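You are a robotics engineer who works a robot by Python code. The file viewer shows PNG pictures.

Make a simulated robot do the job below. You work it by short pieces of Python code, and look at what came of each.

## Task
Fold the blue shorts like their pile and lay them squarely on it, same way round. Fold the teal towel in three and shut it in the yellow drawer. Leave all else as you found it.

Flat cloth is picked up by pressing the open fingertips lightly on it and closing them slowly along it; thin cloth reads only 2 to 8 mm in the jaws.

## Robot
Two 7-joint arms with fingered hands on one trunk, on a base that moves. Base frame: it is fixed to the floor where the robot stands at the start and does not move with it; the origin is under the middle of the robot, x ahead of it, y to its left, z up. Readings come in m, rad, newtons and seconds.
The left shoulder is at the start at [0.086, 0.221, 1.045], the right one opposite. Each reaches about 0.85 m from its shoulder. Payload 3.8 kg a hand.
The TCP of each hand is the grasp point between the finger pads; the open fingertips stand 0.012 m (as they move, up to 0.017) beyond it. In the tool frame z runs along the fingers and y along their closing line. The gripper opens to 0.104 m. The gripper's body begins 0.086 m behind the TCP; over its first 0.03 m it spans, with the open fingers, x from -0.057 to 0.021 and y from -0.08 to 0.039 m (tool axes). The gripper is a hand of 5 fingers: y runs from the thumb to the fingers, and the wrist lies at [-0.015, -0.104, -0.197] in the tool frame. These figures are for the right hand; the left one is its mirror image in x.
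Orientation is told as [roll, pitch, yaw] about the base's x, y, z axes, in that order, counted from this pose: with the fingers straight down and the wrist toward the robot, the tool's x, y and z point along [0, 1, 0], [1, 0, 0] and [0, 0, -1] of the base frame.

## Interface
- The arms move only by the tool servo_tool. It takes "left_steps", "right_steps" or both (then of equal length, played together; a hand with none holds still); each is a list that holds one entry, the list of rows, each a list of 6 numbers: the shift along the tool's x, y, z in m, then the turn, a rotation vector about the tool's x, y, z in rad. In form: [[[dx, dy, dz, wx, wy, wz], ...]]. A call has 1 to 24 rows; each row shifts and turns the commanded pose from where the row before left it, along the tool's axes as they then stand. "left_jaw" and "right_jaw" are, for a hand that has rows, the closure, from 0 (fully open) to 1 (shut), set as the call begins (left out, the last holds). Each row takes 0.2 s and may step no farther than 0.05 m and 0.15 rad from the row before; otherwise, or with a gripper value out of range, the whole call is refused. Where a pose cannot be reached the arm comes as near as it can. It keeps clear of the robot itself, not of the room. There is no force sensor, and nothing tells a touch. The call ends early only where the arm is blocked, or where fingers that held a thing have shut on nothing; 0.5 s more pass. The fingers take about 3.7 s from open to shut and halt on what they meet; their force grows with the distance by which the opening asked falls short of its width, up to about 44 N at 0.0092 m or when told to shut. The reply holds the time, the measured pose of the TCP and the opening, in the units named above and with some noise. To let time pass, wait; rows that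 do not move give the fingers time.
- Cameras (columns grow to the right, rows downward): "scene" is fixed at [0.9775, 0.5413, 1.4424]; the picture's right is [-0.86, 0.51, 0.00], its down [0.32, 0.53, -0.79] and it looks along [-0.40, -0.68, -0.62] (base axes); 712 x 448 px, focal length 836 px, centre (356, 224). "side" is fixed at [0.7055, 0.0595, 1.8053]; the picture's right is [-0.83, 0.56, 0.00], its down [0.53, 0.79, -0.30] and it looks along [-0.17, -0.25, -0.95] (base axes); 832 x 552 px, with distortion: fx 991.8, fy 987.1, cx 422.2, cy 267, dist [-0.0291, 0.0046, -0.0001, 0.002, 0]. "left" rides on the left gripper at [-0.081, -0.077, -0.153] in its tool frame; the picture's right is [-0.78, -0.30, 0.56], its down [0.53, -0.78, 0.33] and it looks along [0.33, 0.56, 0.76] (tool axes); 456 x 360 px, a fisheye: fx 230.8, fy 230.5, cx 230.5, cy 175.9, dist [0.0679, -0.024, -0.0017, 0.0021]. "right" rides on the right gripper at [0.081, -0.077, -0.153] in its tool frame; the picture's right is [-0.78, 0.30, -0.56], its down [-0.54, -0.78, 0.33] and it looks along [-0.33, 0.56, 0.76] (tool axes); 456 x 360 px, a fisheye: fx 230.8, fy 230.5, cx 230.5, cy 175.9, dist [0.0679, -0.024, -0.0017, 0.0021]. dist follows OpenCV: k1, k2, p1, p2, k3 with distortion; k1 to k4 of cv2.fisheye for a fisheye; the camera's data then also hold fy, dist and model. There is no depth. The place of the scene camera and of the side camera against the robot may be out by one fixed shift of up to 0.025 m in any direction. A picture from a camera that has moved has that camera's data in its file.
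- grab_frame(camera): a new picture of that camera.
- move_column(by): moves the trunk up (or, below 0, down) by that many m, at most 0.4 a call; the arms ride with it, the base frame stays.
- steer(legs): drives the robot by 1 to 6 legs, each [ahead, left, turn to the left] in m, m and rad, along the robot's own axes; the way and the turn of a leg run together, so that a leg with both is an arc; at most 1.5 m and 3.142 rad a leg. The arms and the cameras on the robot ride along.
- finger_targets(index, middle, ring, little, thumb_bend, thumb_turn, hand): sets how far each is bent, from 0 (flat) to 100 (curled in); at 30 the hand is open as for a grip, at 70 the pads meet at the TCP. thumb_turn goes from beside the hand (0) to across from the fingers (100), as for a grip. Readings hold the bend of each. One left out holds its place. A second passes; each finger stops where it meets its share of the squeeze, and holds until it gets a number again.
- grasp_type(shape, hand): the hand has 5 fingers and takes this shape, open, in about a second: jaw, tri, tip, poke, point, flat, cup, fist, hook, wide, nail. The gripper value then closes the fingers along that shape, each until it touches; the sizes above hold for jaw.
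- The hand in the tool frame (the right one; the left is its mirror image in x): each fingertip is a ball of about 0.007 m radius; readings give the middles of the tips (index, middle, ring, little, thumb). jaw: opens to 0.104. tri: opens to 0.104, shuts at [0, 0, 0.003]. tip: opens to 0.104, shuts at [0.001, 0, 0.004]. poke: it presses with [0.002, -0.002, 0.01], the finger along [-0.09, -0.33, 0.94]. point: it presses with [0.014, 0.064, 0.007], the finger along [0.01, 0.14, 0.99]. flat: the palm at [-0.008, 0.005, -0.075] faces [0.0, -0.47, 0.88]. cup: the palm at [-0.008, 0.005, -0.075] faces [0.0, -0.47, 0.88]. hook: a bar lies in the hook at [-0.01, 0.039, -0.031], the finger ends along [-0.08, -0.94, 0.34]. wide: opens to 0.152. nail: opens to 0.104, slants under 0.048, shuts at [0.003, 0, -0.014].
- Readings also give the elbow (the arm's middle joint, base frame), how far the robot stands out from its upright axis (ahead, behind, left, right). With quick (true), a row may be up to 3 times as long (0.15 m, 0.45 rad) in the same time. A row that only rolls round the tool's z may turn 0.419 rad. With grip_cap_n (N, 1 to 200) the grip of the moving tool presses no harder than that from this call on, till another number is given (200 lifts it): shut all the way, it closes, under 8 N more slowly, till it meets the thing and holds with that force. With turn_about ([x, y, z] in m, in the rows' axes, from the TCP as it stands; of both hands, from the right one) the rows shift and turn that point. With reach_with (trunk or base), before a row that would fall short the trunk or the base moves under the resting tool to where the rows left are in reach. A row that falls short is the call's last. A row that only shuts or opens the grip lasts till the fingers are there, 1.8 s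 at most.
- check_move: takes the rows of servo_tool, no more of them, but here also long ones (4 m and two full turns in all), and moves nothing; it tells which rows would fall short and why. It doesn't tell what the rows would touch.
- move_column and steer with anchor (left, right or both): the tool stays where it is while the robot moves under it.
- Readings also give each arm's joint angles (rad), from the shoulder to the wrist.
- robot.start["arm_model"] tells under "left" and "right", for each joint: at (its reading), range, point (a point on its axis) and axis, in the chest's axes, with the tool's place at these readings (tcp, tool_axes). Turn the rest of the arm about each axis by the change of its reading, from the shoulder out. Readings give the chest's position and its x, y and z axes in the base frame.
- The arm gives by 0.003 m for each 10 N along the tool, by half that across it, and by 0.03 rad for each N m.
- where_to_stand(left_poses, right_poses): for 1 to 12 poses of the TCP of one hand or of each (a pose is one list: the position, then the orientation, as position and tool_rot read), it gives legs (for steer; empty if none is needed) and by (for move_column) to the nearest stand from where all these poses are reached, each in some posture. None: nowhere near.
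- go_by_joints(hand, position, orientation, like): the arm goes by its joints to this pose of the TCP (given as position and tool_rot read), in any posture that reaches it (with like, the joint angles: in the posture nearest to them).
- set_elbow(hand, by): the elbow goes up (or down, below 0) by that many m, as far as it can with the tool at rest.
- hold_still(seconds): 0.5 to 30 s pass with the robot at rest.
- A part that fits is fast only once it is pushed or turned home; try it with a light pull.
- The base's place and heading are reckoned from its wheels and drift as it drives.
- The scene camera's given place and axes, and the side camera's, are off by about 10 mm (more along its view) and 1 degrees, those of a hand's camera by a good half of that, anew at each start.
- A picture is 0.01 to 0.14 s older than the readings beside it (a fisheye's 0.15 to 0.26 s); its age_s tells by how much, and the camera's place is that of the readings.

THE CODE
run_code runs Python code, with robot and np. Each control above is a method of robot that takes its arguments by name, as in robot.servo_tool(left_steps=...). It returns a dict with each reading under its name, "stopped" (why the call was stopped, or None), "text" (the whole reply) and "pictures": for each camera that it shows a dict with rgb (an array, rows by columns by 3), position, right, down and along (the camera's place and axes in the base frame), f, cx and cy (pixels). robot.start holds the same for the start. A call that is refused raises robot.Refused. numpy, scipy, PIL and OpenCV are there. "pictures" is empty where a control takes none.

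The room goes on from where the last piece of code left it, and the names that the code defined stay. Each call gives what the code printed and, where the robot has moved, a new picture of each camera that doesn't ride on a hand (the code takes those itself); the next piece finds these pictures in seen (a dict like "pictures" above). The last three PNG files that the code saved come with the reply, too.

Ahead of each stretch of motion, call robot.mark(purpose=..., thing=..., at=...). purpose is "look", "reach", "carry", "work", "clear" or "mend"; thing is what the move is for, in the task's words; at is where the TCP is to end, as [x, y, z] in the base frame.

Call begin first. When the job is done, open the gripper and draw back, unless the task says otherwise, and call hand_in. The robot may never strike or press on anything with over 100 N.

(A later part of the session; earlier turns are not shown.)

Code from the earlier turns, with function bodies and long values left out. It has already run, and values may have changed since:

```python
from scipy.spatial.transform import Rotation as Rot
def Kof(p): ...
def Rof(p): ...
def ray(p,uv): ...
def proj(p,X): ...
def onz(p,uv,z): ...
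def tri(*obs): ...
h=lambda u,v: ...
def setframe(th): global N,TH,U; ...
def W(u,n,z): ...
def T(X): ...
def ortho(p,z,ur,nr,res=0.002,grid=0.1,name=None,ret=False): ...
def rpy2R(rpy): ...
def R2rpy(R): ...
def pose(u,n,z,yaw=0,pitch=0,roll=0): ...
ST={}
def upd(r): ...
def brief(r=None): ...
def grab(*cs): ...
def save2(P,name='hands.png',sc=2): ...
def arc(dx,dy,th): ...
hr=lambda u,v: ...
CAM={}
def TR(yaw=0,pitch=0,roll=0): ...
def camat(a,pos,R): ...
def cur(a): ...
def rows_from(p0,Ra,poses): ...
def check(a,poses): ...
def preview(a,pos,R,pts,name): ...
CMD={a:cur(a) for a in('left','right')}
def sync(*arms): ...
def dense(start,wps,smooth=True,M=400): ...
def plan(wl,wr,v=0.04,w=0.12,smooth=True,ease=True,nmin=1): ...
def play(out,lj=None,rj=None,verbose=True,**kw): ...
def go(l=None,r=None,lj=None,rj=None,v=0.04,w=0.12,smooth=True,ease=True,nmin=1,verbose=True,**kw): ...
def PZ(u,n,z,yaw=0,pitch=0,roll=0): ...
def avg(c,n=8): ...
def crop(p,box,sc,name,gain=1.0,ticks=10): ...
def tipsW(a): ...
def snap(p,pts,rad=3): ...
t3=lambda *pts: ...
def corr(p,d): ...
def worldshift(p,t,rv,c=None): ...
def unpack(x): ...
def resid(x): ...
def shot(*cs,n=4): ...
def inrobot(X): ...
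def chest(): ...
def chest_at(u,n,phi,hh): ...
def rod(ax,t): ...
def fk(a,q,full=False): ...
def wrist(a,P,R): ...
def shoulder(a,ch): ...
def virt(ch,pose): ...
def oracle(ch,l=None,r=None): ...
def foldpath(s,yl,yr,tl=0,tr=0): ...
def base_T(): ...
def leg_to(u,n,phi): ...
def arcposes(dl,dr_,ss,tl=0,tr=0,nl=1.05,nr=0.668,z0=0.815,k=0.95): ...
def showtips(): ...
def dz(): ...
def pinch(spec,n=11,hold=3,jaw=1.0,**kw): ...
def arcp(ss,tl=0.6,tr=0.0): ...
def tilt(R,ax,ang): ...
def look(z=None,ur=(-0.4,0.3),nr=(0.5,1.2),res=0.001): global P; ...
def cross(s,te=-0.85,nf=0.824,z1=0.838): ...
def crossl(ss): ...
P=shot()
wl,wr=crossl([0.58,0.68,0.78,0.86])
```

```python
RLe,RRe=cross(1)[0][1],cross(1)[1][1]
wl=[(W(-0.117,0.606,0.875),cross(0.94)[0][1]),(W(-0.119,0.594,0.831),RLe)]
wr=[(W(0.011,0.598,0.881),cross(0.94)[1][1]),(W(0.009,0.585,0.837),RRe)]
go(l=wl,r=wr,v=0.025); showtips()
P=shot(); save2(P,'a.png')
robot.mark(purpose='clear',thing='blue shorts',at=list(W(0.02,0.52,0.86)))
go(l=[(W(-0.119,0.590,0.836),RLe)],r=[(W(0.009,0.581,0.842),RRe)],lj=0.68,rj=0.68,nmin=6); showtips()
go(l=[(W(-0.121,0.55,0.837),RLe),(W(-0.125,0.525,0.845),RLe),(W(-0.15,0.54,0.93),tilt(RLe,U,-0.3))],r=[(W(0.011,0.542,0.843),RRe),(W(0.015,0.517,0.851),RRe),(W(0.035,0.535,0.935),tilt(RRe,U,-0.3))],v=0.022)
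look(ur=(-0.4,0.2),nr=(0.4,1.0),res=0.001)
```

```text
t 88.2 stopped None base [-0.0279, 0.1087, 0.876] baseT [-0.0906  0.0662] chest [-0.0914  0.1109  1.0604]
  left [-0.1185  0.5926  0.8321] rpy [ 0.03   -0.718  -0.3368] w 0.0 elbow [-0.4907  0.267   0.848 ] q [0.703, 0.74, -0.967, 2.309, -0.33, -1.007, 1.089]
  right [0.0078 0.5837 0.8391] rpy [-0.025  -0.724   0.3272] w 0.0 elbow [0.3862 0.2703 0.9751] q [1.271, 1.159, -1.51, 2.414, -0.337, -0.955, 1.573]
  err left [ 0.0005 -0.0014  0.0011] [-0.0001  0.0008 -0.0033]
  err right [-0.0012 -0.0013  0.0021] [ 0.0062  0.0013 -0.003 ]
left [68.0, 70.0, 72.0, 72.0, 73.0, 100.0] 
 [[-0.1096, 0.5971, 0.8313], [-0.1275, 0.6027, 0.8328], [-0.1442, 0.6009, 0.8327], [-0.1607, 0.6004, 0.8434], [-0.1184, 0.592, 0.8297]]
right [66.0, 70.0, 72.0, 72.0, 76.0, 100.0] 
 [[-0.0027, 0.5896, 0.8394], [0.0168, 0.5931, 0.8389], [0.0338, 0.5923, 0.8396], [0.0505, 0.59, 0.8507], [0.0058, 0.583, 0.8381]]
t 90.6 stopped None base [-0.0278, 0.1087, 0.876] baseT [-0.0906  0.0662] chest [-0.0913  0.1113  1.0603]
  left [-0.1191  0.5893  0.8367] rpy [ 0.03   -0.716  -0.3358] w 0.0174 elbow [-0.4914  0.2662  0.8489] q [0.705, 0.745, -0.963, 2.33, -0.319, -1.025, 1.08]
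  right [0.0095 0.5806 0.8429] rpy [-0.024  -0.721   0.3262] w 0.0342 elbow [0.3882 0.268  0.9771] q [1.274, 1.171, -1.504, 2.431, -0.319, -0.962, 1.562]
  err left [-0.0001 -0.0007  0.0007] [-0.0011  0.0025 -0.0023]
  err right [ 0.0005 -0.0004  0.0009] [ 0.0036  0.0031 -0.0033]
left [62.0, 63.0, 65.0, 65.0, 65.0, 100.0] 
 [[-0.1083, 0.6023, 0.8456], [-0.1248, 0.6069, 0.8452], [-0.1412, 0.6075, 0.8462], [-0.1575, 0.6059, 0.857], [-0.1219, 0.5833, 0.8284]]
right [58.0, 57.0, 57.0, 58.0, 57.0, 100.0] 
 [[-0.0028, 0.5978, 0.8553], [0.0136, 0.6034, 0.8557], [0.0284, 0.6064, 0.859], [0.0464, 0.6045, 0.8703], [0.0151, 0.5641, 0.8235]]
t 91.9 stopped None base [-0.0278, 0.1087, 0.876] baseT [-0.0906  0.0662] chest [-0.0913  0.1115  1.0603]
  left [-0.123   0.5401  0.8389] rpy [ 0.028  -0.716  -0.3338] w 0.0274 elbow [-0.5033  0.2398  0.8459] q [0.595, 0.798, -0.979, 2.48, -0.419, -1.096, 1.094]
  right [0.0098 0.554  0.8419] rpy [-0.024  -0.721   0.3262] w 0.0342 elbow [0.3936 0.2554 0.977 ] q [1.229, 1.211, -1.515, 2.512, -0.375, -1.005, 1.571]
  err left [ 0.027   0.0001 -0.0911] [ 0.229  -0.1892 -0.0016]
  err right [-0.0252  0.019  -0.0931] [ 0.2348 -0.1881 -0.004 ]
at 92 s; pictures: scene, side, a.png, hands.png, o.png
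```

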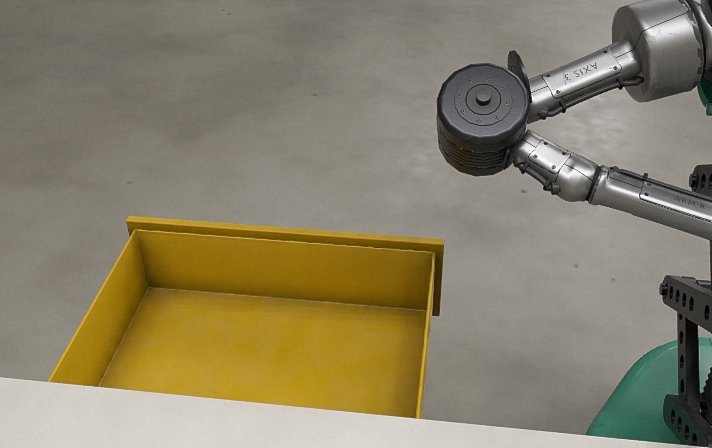

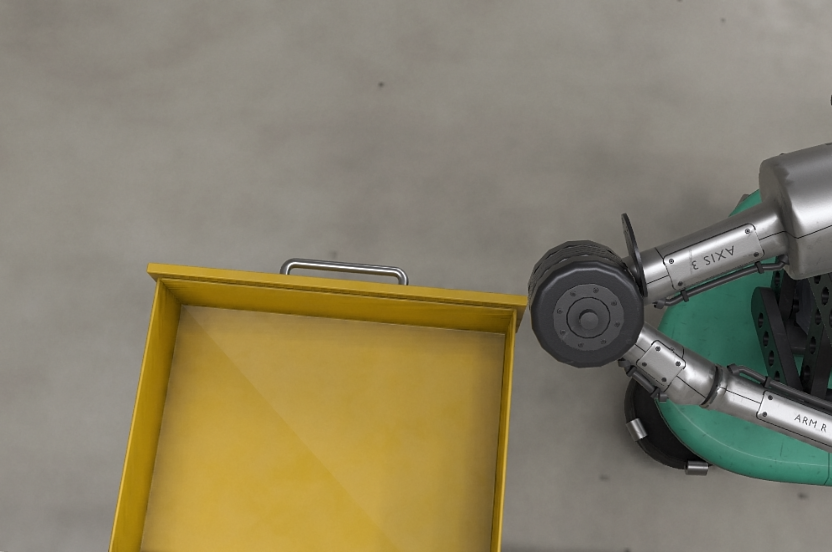

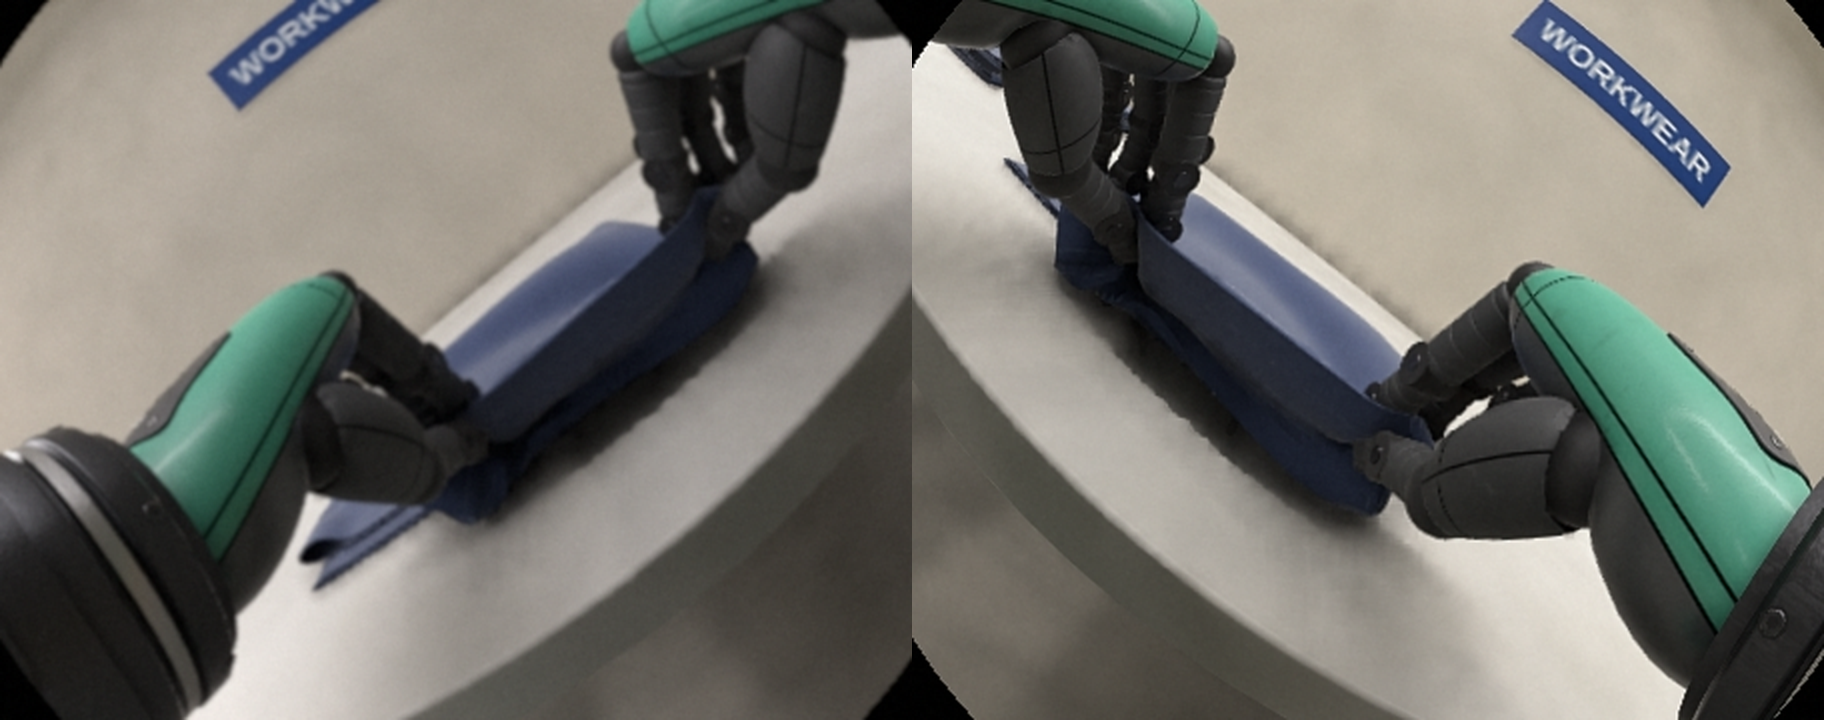

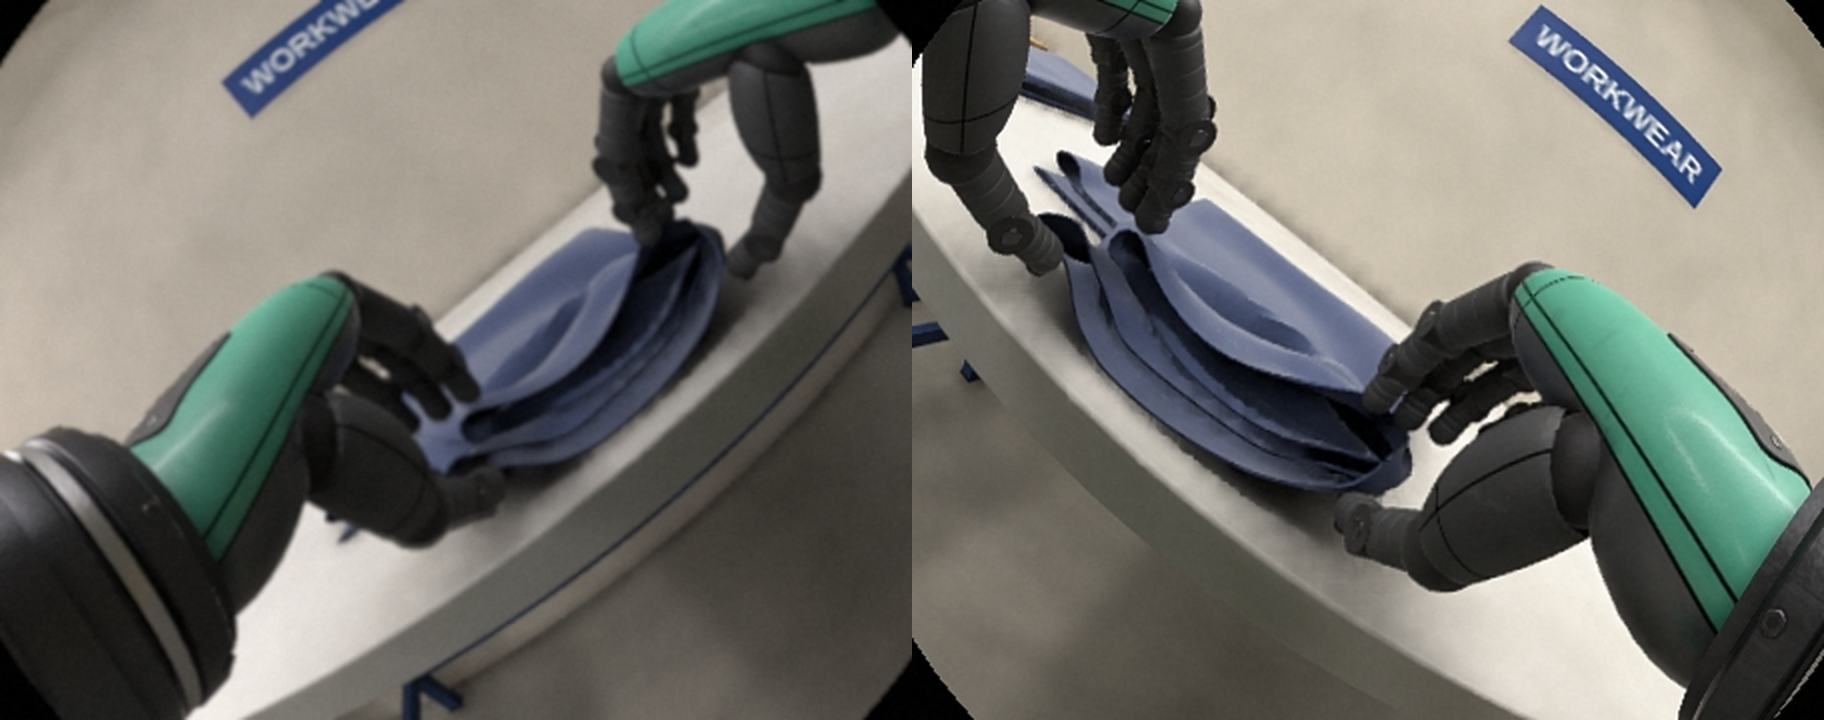

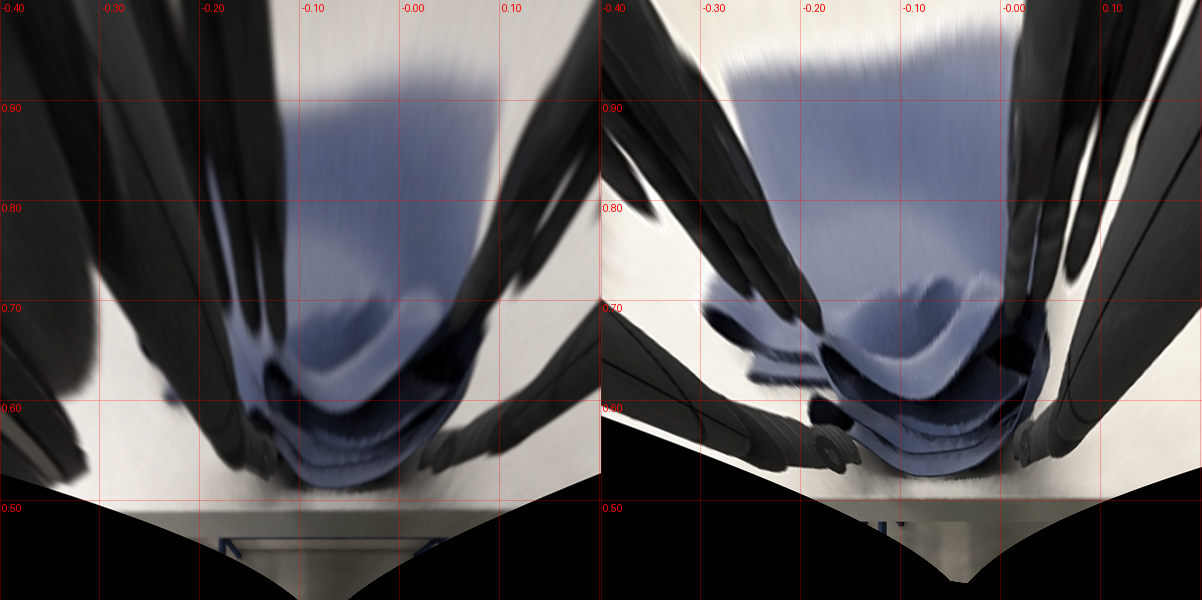

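```python
_play=play
def play(out,lj=None,rj=None,verbose=True,**kw):
    n=len(next(iter(out.values()))); k=int(np.ceil(n/24)); m=int(np.ceil(n/k))
    for i in range(0,n,m):
        args=dict(kw)
        for a,Ps in out.items(): args[a+'_steps']=[rows_from(*CMD[a],Ps[i:i+m])]
        if i==0:
            if lj is not None: args['left_jaw']=lj
            if rj is not None: args['right_jaw']=rj
        r=upd(robot.servo_tool(**args))
        for a,Ps in out.items(): CMD[a]=Ps[i:i+m][-1]
        far=any(np.linalg.norm(cur(a)[0]-CMD[a][0])>0.014 for a in out)
        if r['stopped'] or far or 'short' in r['text']:
            print('SHORT',r['stopped'],[s for s in r['text'].split('\n') if 'short' in s or 'row' in s]); sync(*out.keys()); break
    if verbose:
        brief()
        for a in out: print('  err',a,T(cur(a)[0]-CMD[a][0]),Rot.from_matrix(cur(a)[1]@CMD[a][1].T).as_rotvec())
    return r
sync(); showtips()
wl=[(W(-0.145,0.532,0.85),tilt(RLe,U,-0.08)),(W(-0.18,0.56,0.90),tilt(RLe,U,-0.3)),PZ(-0.25,0.68,0.97,-0.1,-0.05)]
wr=[(W(0.04,0.552,0.852),tilt(RRe,U,-0.12)),(W(0.06,0.575,0.90),tilt(RRe,U,-0.35)),PZ(0.08,0.68,0.97,0.1,-0.05)]
t=oracle(None,wl,wr); print(t)
if t.startswith('every'):
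    robot.mark(purpose='clear',thing='blue shorts',at=list(wr[-1][0]))
    go(l=wl,r=wr,v=0.03,lj=0.3,rj=0.3); look(z=0.82,ur=(-0.4,0.2),nr=(0.4,1.0),res=0.001)
```

```text
left [60.0, 60.0, 60.0, 60.0, 59.0, 100.0] 
 [[-0.1122, 0.555, 0.8497], [-0.1275, 0.5598, 0.8503], [-0.1436, 0.5637, 0.8537], [-0.1613, 0.5617, 0.863], [-0.1279, 0.5272, 0.8229]]
right [58.0, 57.0, 57.0, 58.0, 57.0, 100.0] 
 [[-0.0025, 0.5712, 0.8543], [0.0139, 0.5769, 0.8547], [0.0287, 0.5798, 0.858], [0.0468, 0.5779, 0.8693], [0.0155, 0.5376, 0.8225]]
left hand would fall short: row 1, 2 (row 1: joint 4 at its end (1 is at the shoulder); short by 0.016 m and 0.052 rad; another posture of the arm reaches the last pose; with reach_with the robot looks for a place from which the rows are in reach)
right hand would fall short: row 1, 2 (row 1: joint 4 at its end (1 is at the shoulder); short by 0.03 m and 0.105 rad; another posture of the arm reaches the last pose; with reach_with the robot looks for a place from which the rows are in reach)
at 92 s; pictures: scene, side
```

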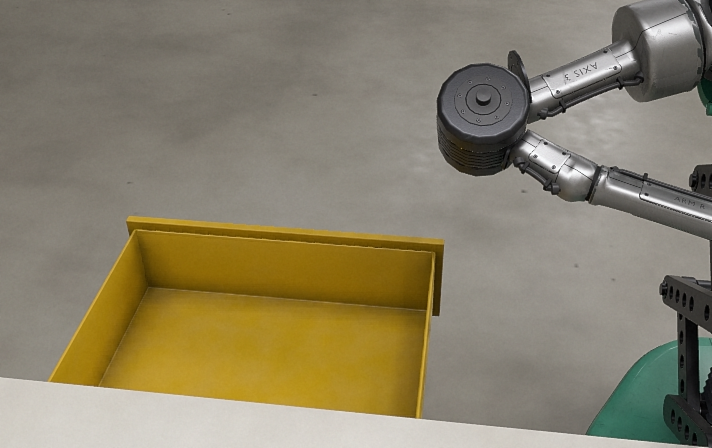

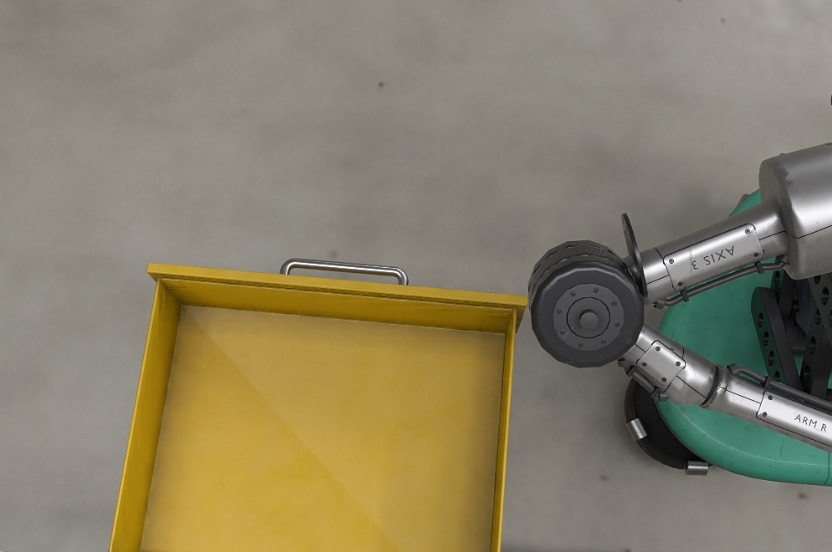

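```python
robot.mark(purpose='clear',thing='blue shorts',at=list(cur('right')[0]+[0,0,0.07]))
r=upd(robot.move_column(by=0.07)); brief(); sync()
wl=[PZ(-0.25,0.68,0.97,-0.1,-0.05)]; wr=[PZ(0.08,0.68,0.97,0.1,-0.05)]
t=oracle(None,wl,wr); print(t)
if t.startswith('every'):
    robot.mark(purpose='reach',thing='blue shorts',at=list(W(0.01,0.8,0.82)))
    go(l=wl,r=wr,v=0.035,lj=0.25,rj=0.25)
look(z=0.82,ur=(-0.4,0.2),nr=(0.4,1.0),res=0.001)
```

```text
t 93.6 stopped None base [-0.0278, 0.1087, 0.876] baseT [-0.0906  0.0662] chest [-0.0917  0.0832  1.1375]
  left [-0.1226  0.5406  0.9071] rpy [ 0.031  -0.715  -0.3338] w 0.0358 elbow [-0.4226  0.1403  0.8599] q [0.133, 0.445, -0.613, 2.377, -0.346, -0.876, 0.63]
  right [0.0095 0.555  0.9103] rpy [-0.031  -0.716   0.3342] w 0.0342 elbow [0.3646 0.185  0.9671] q [0.422, 0.997, -0.773, 2.403, -0.284, -0.838, 1.166]
every row is in reach
t 95.6 stopped None base [-0.0279, 0.1086, 0.876] baseT [-0.0906  0.0661] chest [-0.0914  0.082   1.1373]
  left [-0.2497  0.6783  0.9725] rpy [-0.005  -0.054  -0.0968] w 0.0756 elbow [-0.396   0.341   0.9539] q [0.949, 0.332, -0.36, 1.744, 0.403, -1.681, 0.339]
  right [0.0795 0.6784 0.9716] rpy [ 0.007  -0.05    0.0992] w 0.0773 elbow [0.2975 0.3358 1.0239] q [1.182, 0.674, -0.761, 1.731, 0.768, -1.473, 0.604]
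  err left [ 0.0003 -0.0017  0.0025] [-0.0007 -0.0064  0.0029]
  err right [-0.0005 -0.0016  0.0016] [ 0.0039  0.0058 -0.0004]
at 96 s; pictures: scene, side, hands.png, o.png
```

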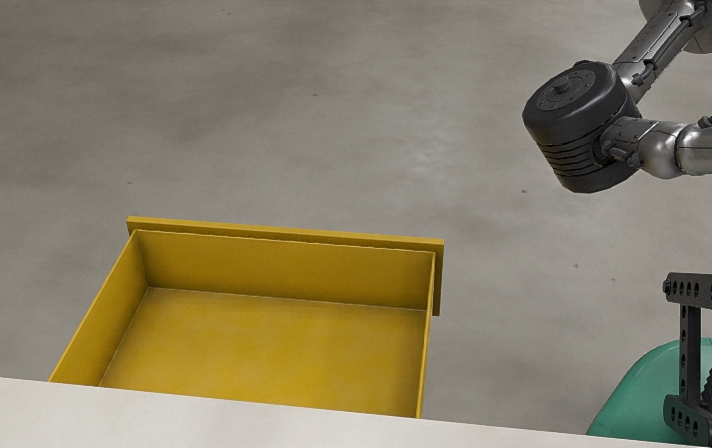

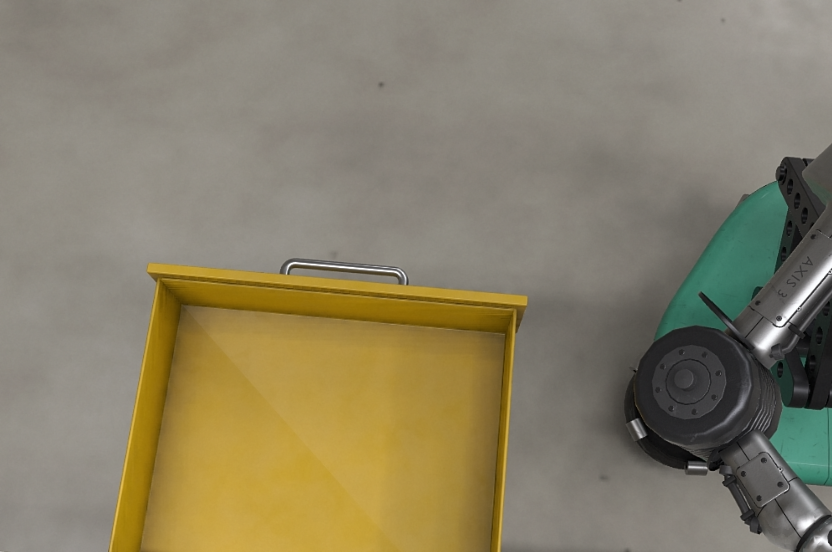

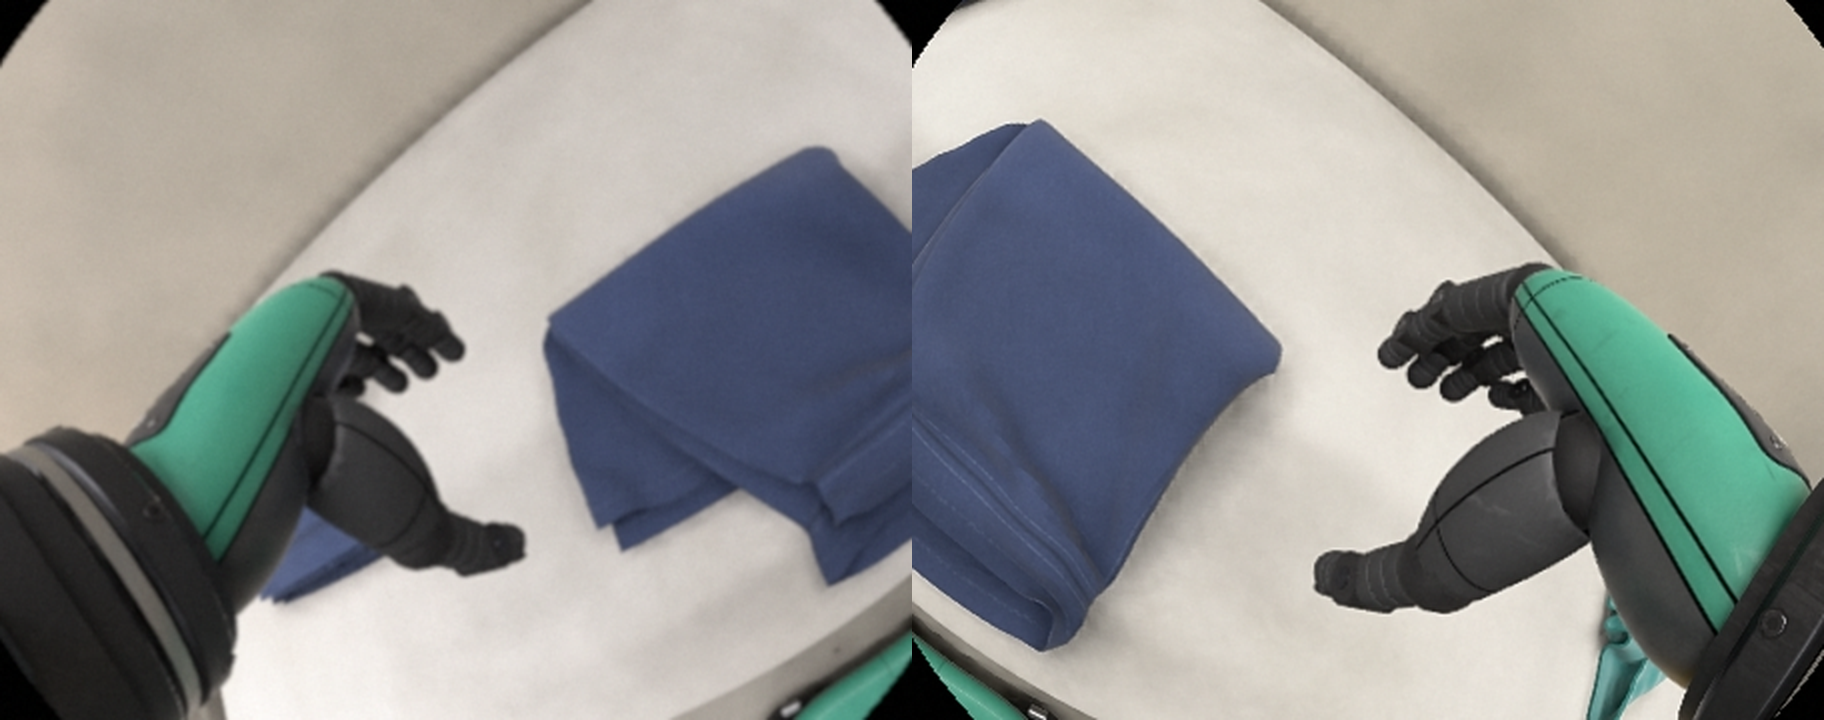

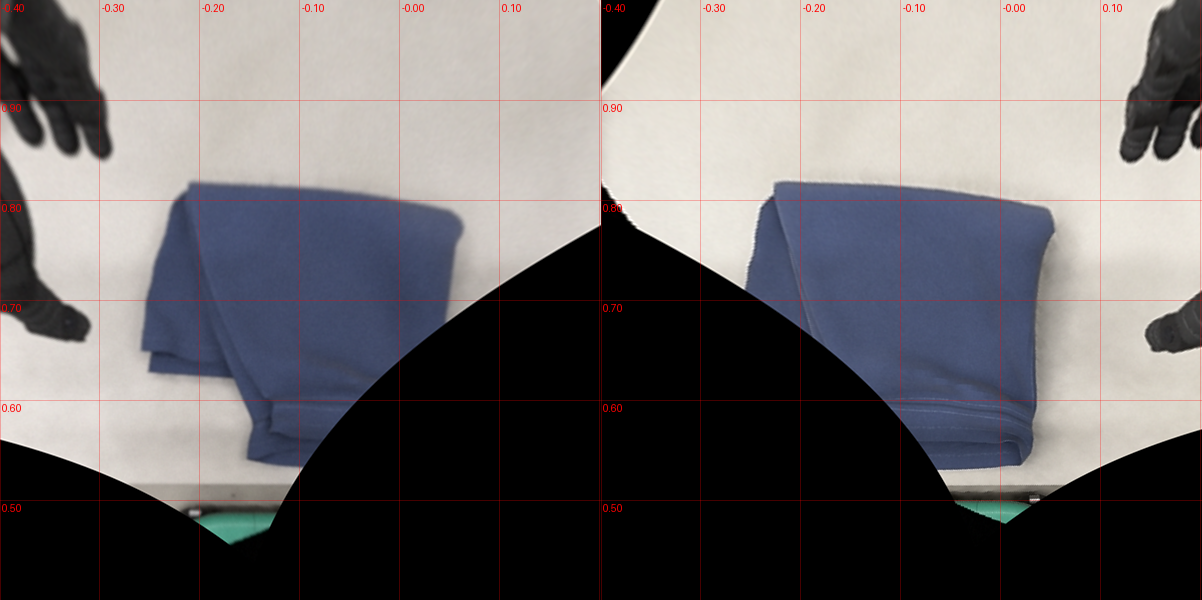

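```python
PK=dict(P)
for nm,a,b in [('far left',(551,316),(1042,119)),('far right',(826,149),(1280,345))]:
    X,e=tri((P['left'],h(*a)),(P['right'],hr(*b))); print(nm,T(X),e)
print('hem',T(onz(P['left'],[h(622,551),h(598,528)],0.806)),'waist',T(onz(P['left'],[h(830,584)],0.808)),T(onz(P['right'],[hr(1046,652)],0.808)))
print('right side',T(onz(P['right'],[hr(1095,605),hr(1170,485),hr(1235,400),hr(1278,370)],0.818)))
print('fold',T(onz(P['right'],[hr(1100,168),hr(1180,240),hr(1240,303)],0.822)))
print('table edge',T(onz(P['left'],[h(700,709),h(880,600)],0.801)),T(onz(P['right'],[hr(930,620),hr(1090,712)],0.801)))
print('pile',T(onz(P['left'],[h(260,598)],0.822)))
```

```text
far left [-0.2054  0.7995  0.8438] [0.0008, 0.0008]
far right [0.0417 0.7653 0.8483] [0.006, 0.006]
hem [[-0.2549  0.6306  0.806 ]
 [-0.2624  0.6533  0.806 ]] waist [[-0.1509  0.5399  0.808 ]] [[0.0225 0.5341 0.808 ]]
right side [[0.0331 0.5752 0.818 ]
 [0.0349 0.6604 0.818 ]
 [0.0408 0.7339 0.818 ]
 [0.0552 0.7739 0.818 ]]
fold [[-0.1514  0.8153  0.822 ]
 [-0.0626  0.8094  0.822 ]
 [ 0.0032  0.798   0.822 ]]
table edge [[-0.2579  0.5099  0.801 ]
 [-0.1287  0.5107  0.801 ]] [[-0.0445  0.507   0.801 ]
 [ 0.0616  0.5122  0.801 ]]
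pile [[-0.6392  0.7443  0.822 ]]
at 96 s; pictures: none, as the robot has not moved
```

```python
RL1=TR(-0.2,0.25,-0.12); RR1=TR(0.04,0.25,0.12)
tl=np.array(ST['left_fingertips']); tr_=np.array(ST['right_fingertips'])
print(T(tl@RL1.T),T(tr_@RR1.T),T(RL1@CAM['left'][0]),T(RR1@CAM['right'][0]))
zl=0.8075-(tl@RL1.T)[:3,2].min(); zr=0.8135-(tr_@RR1.T)[:3,2].min(); print(zl,zr)
robot.mark(purpose='reach',thing='blue shorts',at=list(W(0.003,0.765,zr)))
r=upd(robot.steer(legs=[leg_to(-0.087,0.25,0)])); brief(); sync()
wl=[(W(-0.172,0.785,0.885),RL1)]; wr=[(W(0.003,0.768,0.89),RR1)]
print(oracle(None,wl,wr))
go(l=wl,r=wr,v=0.03); showtips()
look(z=0.825,ur=(-0.35,0.15),nr=(0.6,0.95),res=0.0007)
```

```text
[[ 0.0148  0.0415 -0.0149]
 [-0.0026  0.0448 -0.0155]
 [-0.0182  0.048  -0.0145]
 [-0.0343  0.0557 -0.003 ]
 [-0.0087 -0.0458  0.0094]] [[-0.0085  0.0439 -0.0146]
 [ 0.0088  0.0427 -0.0161]
 [ 0.0247  0.0446 -0.0155]
 [ 0.0429  0.0495 -0.0026]
 [ 0.0017 -0.0466  0.0087]] [ 0.0546 -0.0468  0.1751] [-0.0592 -0.0381  0.1756]
0.8230257697984021 0.8295644648125621
t 98.2 stopped None base [0.0924, 0.2506, 0.889] baseT [-0.088   0.2522] chest [-0.0876  0.2674  1.1373]
  left [-0.2505  0.8622  0.9719] rpy [-0.004  -0.058  -0.0888] w 0.0756 elbow [-0.3949  0.5235  0.954 ] q [0.946, 0.333, -0.361, 1.747, 0.401, -1.679, 0.339]
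  right [0.079  0.8647 0.9715] rpy [ 0.005  -0.054   0.1062] w 0.0773 elbow [0.2997 0.5231 1.0239] q [1.182, 0.677, -0.759, 1.737, 0.764, -1.471, 0.606]
every row is in reach
t 99.8 stopped None base [0.0925, 0.2505, 0.889] baseT [-0.0879  0.2522] chest [-0.0877  0.2668  1.1374]
  left [-0.172   0.7841  0.8858] rpy [-0.118   0.248  -0.2028] w 0.0756 elbow [-0.3606  0.5022  0.9188] q [0.813, 0.22, -0.433, 1.751, 0.487, -1.82, 0.412]
  right [0.0032 0.7678 0.8903] rpy [0.12   0.25   0.0382] w 0.0773 elbow [0.275  0.5154 0.9823] q [1.03, 0.579, -0.81, 1.857, 0.817, -1.662, 0.894]
  err left [-0.     -0.0009  0.0008] [ 0.0028 -0.0003 -0.0033]
  err right [ 0.0002 -0.0002  0.0003] [-0.      0.     -0.0018]
left [40.0, 40.0, 40.0, 41.0, 42.0, 99.0] 
 [[-0.1571, 0.8256, 0.8709], [-0.1745, 0.829, 0.8704], [-0.1901, 0.8322, 0.8714], [-0.2062, 0.8399, 0.883], [-0.1809, 0.7383, 0.8951]]
right [40.0, 41.0, 40.0, 41.0, 40.0, 99.0] 
 [[-0.0052, 0.8117, 0.8757], [0.012, 0.8105, 0.8742], [0.028, 0.8123, 0.8748], [0.0462, 0.8172, 0.8877], [0.0048, 0.7212, 0.899]]
at 100 s; pictures: scene, side, hands.png, o.png
```

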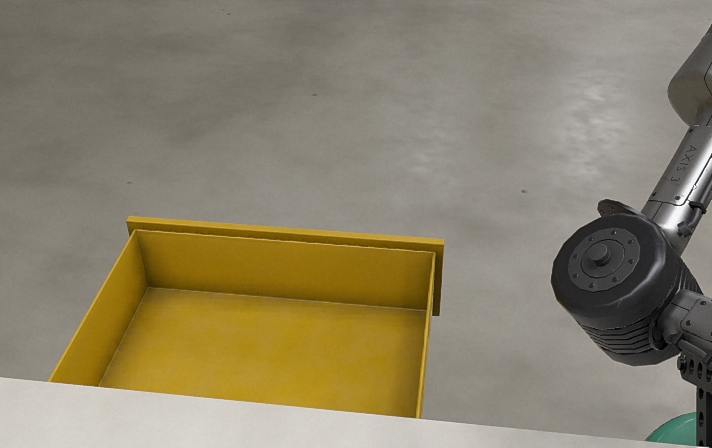

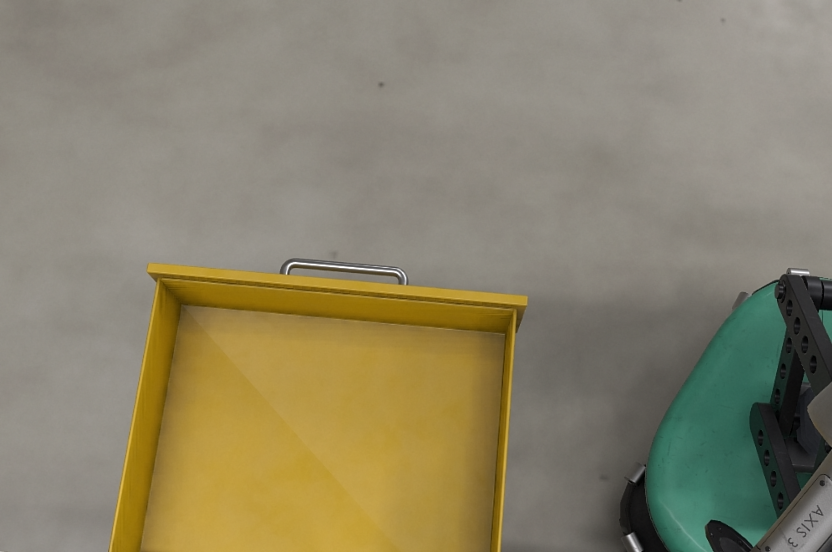

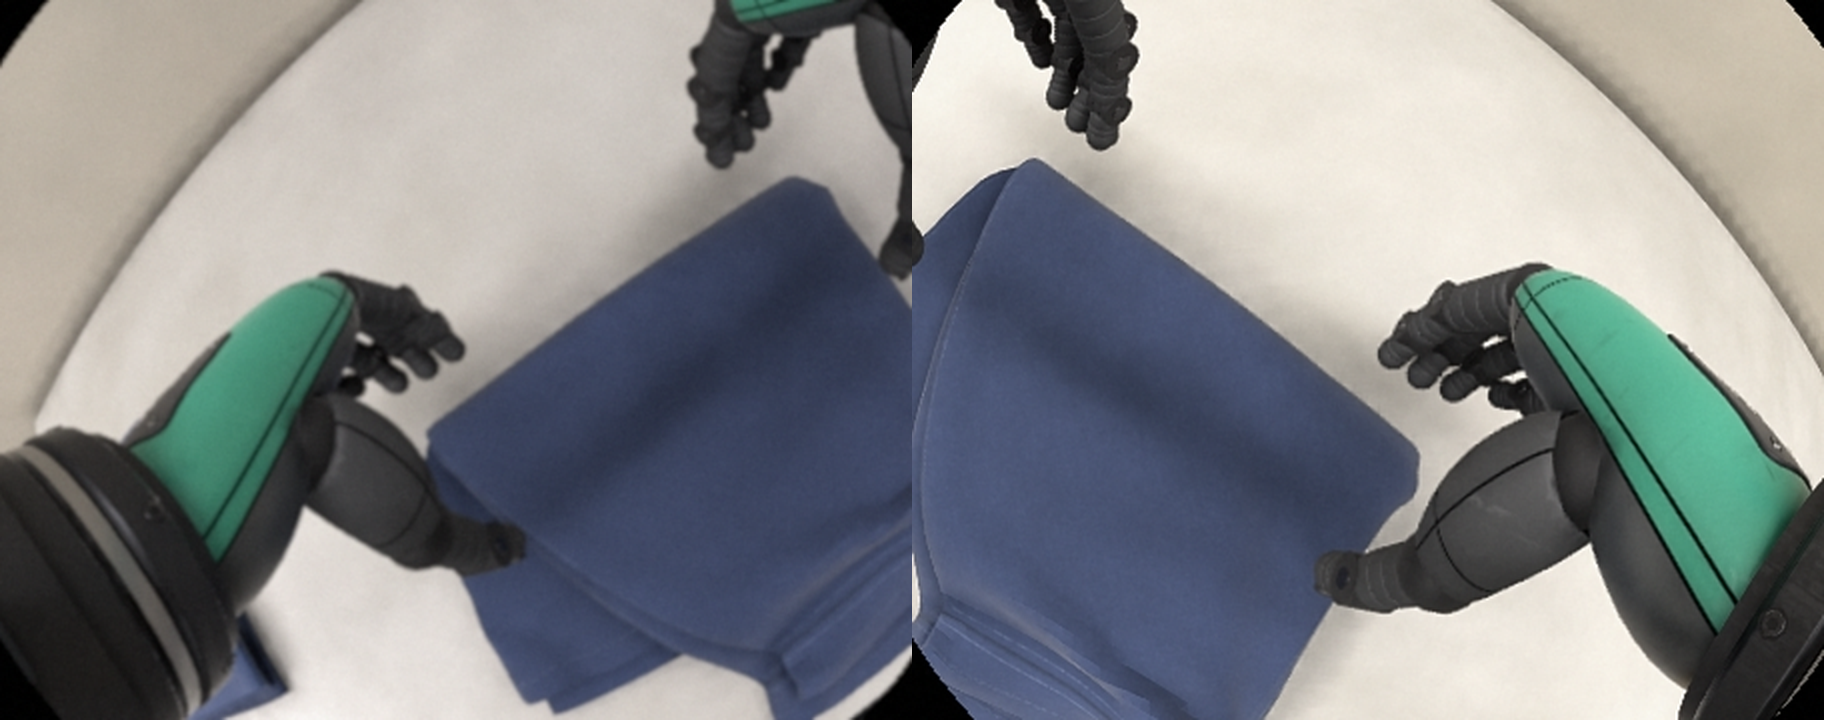

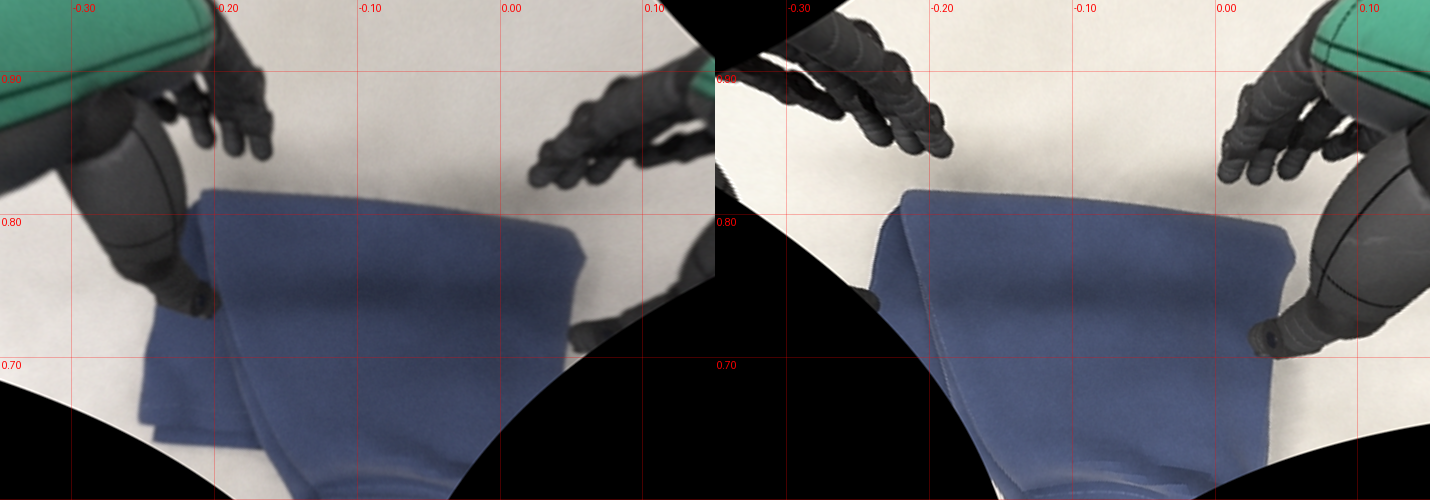

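```python
go(l=[(W(-0.162,0.786,0.85),RL1),(W(-0.161,0.786,0.821),RL1)],r=[(W(0.003,0.770,0.855),RR1),(W(0.003,0.770,0.8275),RR1)],v=0.015); showtips()
def pinch2(spec,n=14,hold=3,jaw=1.0,**kw):
    """spec: arm -> (horizontal shift along tool y, total change of z)"""
    out={}
    for a,(sh,dz_) in spec.items():
        p,R=CMD[a]; y=R[:,1].copy(); y[2]=0; y/=np.linalg.norm(y)
        out[a]=[(p+(y*sh+np.array([0,0,dz_]))*min(i/n,1),R) for i in range(1,n+hold+1)]
    return play(out,lj=jaw if 'left' in spec else None,rj=jaw if 'right' in spec else None,**kw)
r=pinch2({'left':(-0.028,-0.006),'right':(-0.028,-0.006)}); showtips()
P=shot(); save2(P)
```

```text
t 101.6 stopped None base [0.0925, 0.2506, 0.889] baseT [-0.0879  0.2522] chest [-0.0878  0.2659  1.1376]
  left [-0.1611  0.7854  0.8241] rpy [-0.119   0.239  -0.2028] w 0.0753 elbow [-0.36    0.4796  0.901 ] q [0.716, 0.222, -0.478, 1.698, 0.433, -1.662, 0.403]
  right [0.0033 0.7703 0.8298] rpy [0.121  0.243  0.0382] w 0.077 elbow [0.2768 0.4989 0.9619] q [0.932, 0.588, -0.855, 1.812, 0.733, -1.525, 0.876]
  err left [-0.0001 -0.0006  0.0031] [ 0.0077 -0.0079 -0.003 ]
  err right [0.0003 0.0003 0.0023] [ 0.0062 -0.0035 -0.002 ]
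left [40.0, 40.0, 40.0, 41.0, 42.0, 99.0] 
 [[-0.1461, 0.827, 0.8096], [-0.1635, 0.8304, 0.8091], [-0.1791, 0.8336, 0.8101], [-0.1952, 0.8412, 0.8217], [-0.1699, 0.7395, 0.833]]
right [40.0, 41.0, 40.0, 41.0, 40.0, 99.0] 
 [[-0.0051, 0.8143, 0.8155], [0.0121, 0.8131, 0.814], [0.0281, 0.8149, 0.8146], [0.0463, 0.8198, 0.8275], [0.0049, 0.7237, 0.8382]]
t 105.5 stopped None base [0.0925, 0.2505, 0.889] baseT [-0.0879  0.2522] chest [-0.0877  0.2663  1.1373]
  left [-0.1661  0.7584  0.8184] rpy [-0.122   0.246  -0.2048] w 0.0 elbow [-0.3703  0.4606  0.8901] q [0.639, 0.257, -0.471, 1.81, 0.435, -1.688, 0.426]
  right [0.0033 0.7419 0.8226] rpy [0.122  0.248  0.0372] w 0.0 elbow [0.2906 0.4857 0.9589] q [0.887, 0.644, -0.873, 1.92, 0.731, -1.529, 0.939]
  err left [ 0.0005 -0.0001  0.0034] [ 0.001  -0.0043 -0.0043]
  err right [-0.0009 -0.0001  0.0011] [ 0.0028  0.0003 -0.0033]
left [68.0, 71.0, 71.0, 72.0, 67.0, 100.0] 
 [[-0.1582, 0.7618, 0.8129], [-0.1754, 0.7629, 0.813], [-0.1933, 0.7647, 0.815], [-0.2089, 0.7696, 0.824], [-0.1677, 0.7466, 0.8186]]
right [67.0, 71.0, 71.0, 47.0, 64.0, 100.0] 
 [[-0.0029, 0.7458, 0.8175], [0.0129, 0.745, 0.8168], [0.0313, 0.7431, 0.818], [0.0456, 0.7815, 0.8189], [0.0024, 0.7287, 0.8243]]
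at 106 s; pictures: scene, side, hands.png
```

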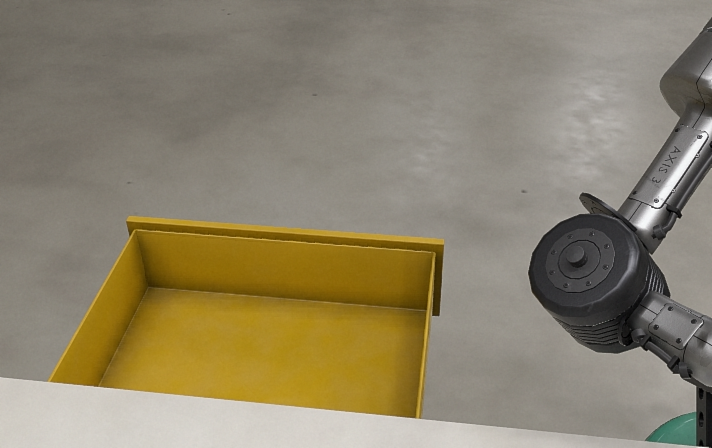

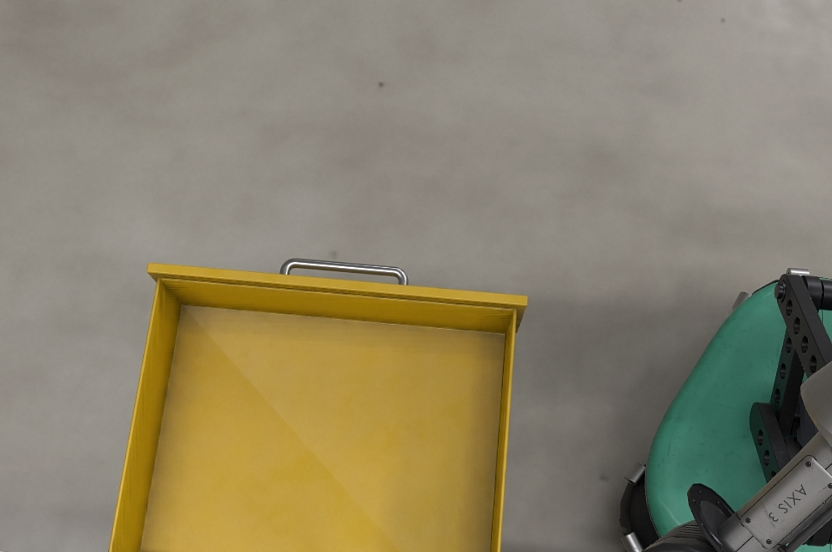

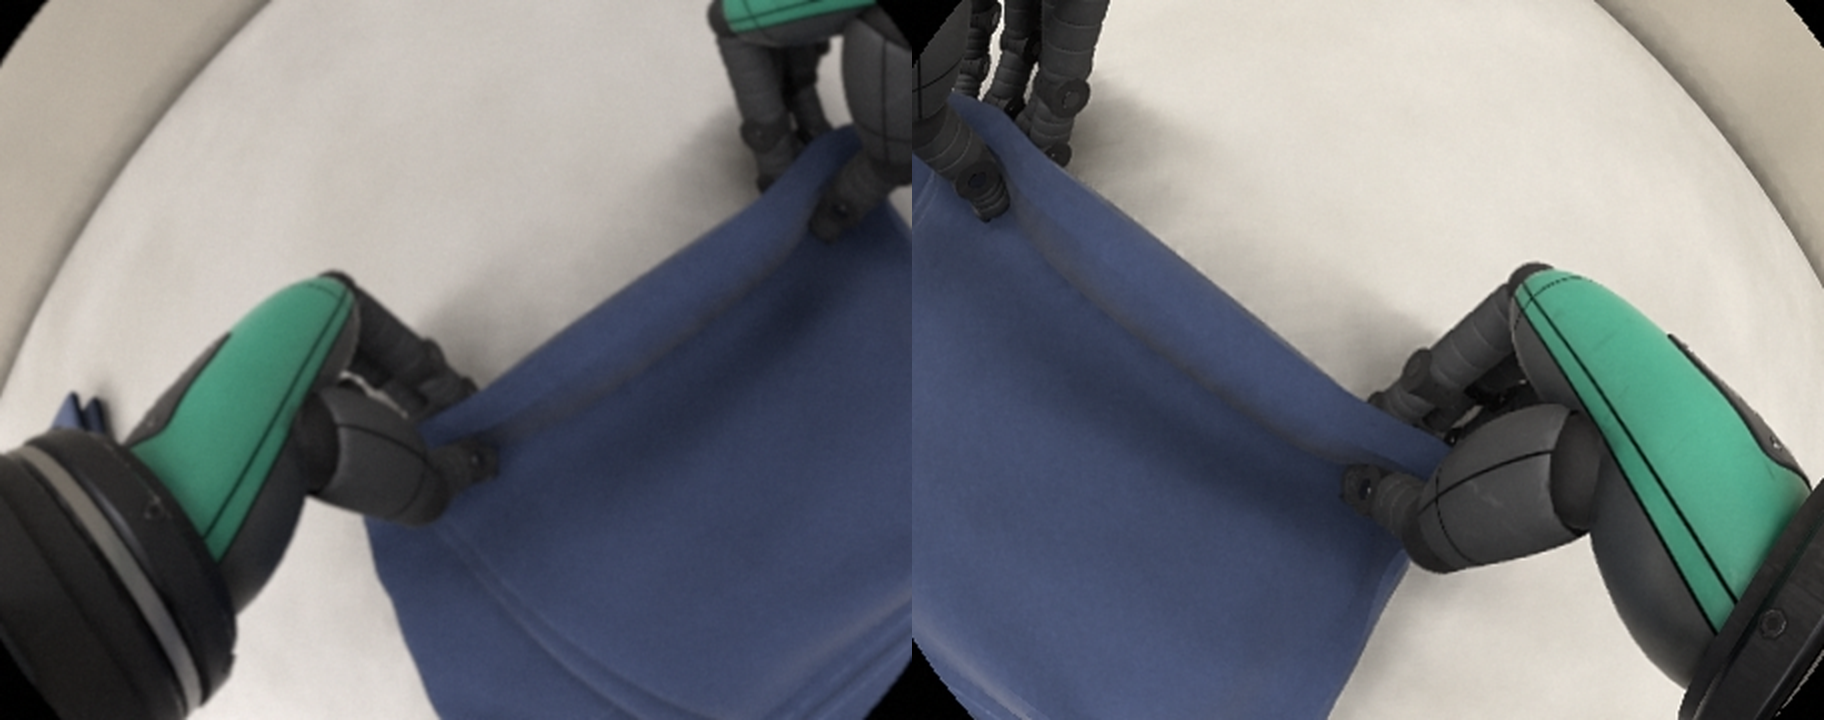

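```python
pk=np.array([(-0.212,0.817),(0.045,0.785),(0.025,0.534),(-0.151,0.54),(-0.258,0.635)])
pl=np.array([(-0.725,1.012),(-0.452,1.013),(-0.444,0.742),(-0.634,0.745),(-0.745,0.823)])
def fit2(a,b):
    a0,b0=a-a.mean(0),b-b.mean(0); th=np.arctan2((a0[:,0]*b0[:,1]-a0[:,1]*b0[:,0]).sum(),(a0*b0).sum())
    M=np.array([[np.cos(th),-np.sin(th)],[np.sin(th),np.cos(th)]]); t=b.mean(0)-M@a.mean(0); return th,M,t
th,M,t=fit2(pk,pl); print(th,t,(pk@M.T+t-pl).round(3))
G0=np.array([T(CMD['left'][0])[:2],T(CMD['right'][0])[:2]]); G1=G0@M.T+t; print(G0,G1)
Rz=lambda a:Rot.from_euler('z',a).as_matrix()
RLh=Rz(th)@tilt(RL1,U,0.25); RRh=Rz(th)@tilt(RR1,U,0.25)
du=(G1[1]-G1[0])/2; mid=G0.mean(0)
def two(uc,nc,z,RLx,RRx,dd=None):
    dd=du if dd is None else dd
    return (W(uc-dd[0],nc-dd[1],z),RLx),(W(uc+dd[0],nc+dd[1],z+0.005),RRx)
d0=(G0[1]-G0[0])/2
S=[two(mid[0],0.735,0.87,RL1,RR1,d0),two(mid[0],0.68,0.97,tilt(RL1,U,0.1),tilt(RR1,U,0.1),d0),two(mid[0],0.64,1.085,RLh,RRh)]
t_=oracle(None,[s[0] for s in S],[s[1] for s in S]); print(t_)
if t_.startswith('every'):
    robot.mark(purpose='carry',thing='blue shorts',at=list(W(*G1[1],0.845)))
    go(l=[s[0] for s in S],r=[s[1] for s in S],v=0.028)
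    P=shot(); save2(P)
```

```text
0.10190794279468492 [-0.423   0.2194] [[ 0.008 -0.001]
 [-0.006 -0.008]
 [-0.008  0.011]
 [ 0.006 -0.004]
 [ 0.001  0.002]]
[[-0.1666  0.7586]
 [ 0.0041  0.742 ]] [[-0.6659  0.9571]
 [-0.4944  0.958 ]]
every row is in reach
t 109.1 stopped None base [0.0925, 0.2505, 0.889] baseT [-0.0879  0.2522] chest [-0.0875  0.2664  1.1383]
  left [-0.1671  0.6392  1.0856] rpy [-0.066   0.003  -0.0908] w 0.0 elbow [-0.4714  0.5457  1.0889] q [1.464, 0.656, -0.763, 2.347, 1.169, -2.012, 1.26]
  right [0.005  0.6394 1.0907] rpy [ 0.112  -0.002   0.1422] w 0.0 elbow [0.3397 0.514  1.119 ] q [1.571, 0.857, -0.834, 2.368, 1.323, -1.798, 1.232]
  err left [-0.0001 -0.0004  0.0006] [0.0047 0.0022 0.001 ]
  err right [ 0.0005 -0.001   0.0007] [0.0029 0.0005 0.0015]
at 111 s; pictures: scene, side, hands.png
```

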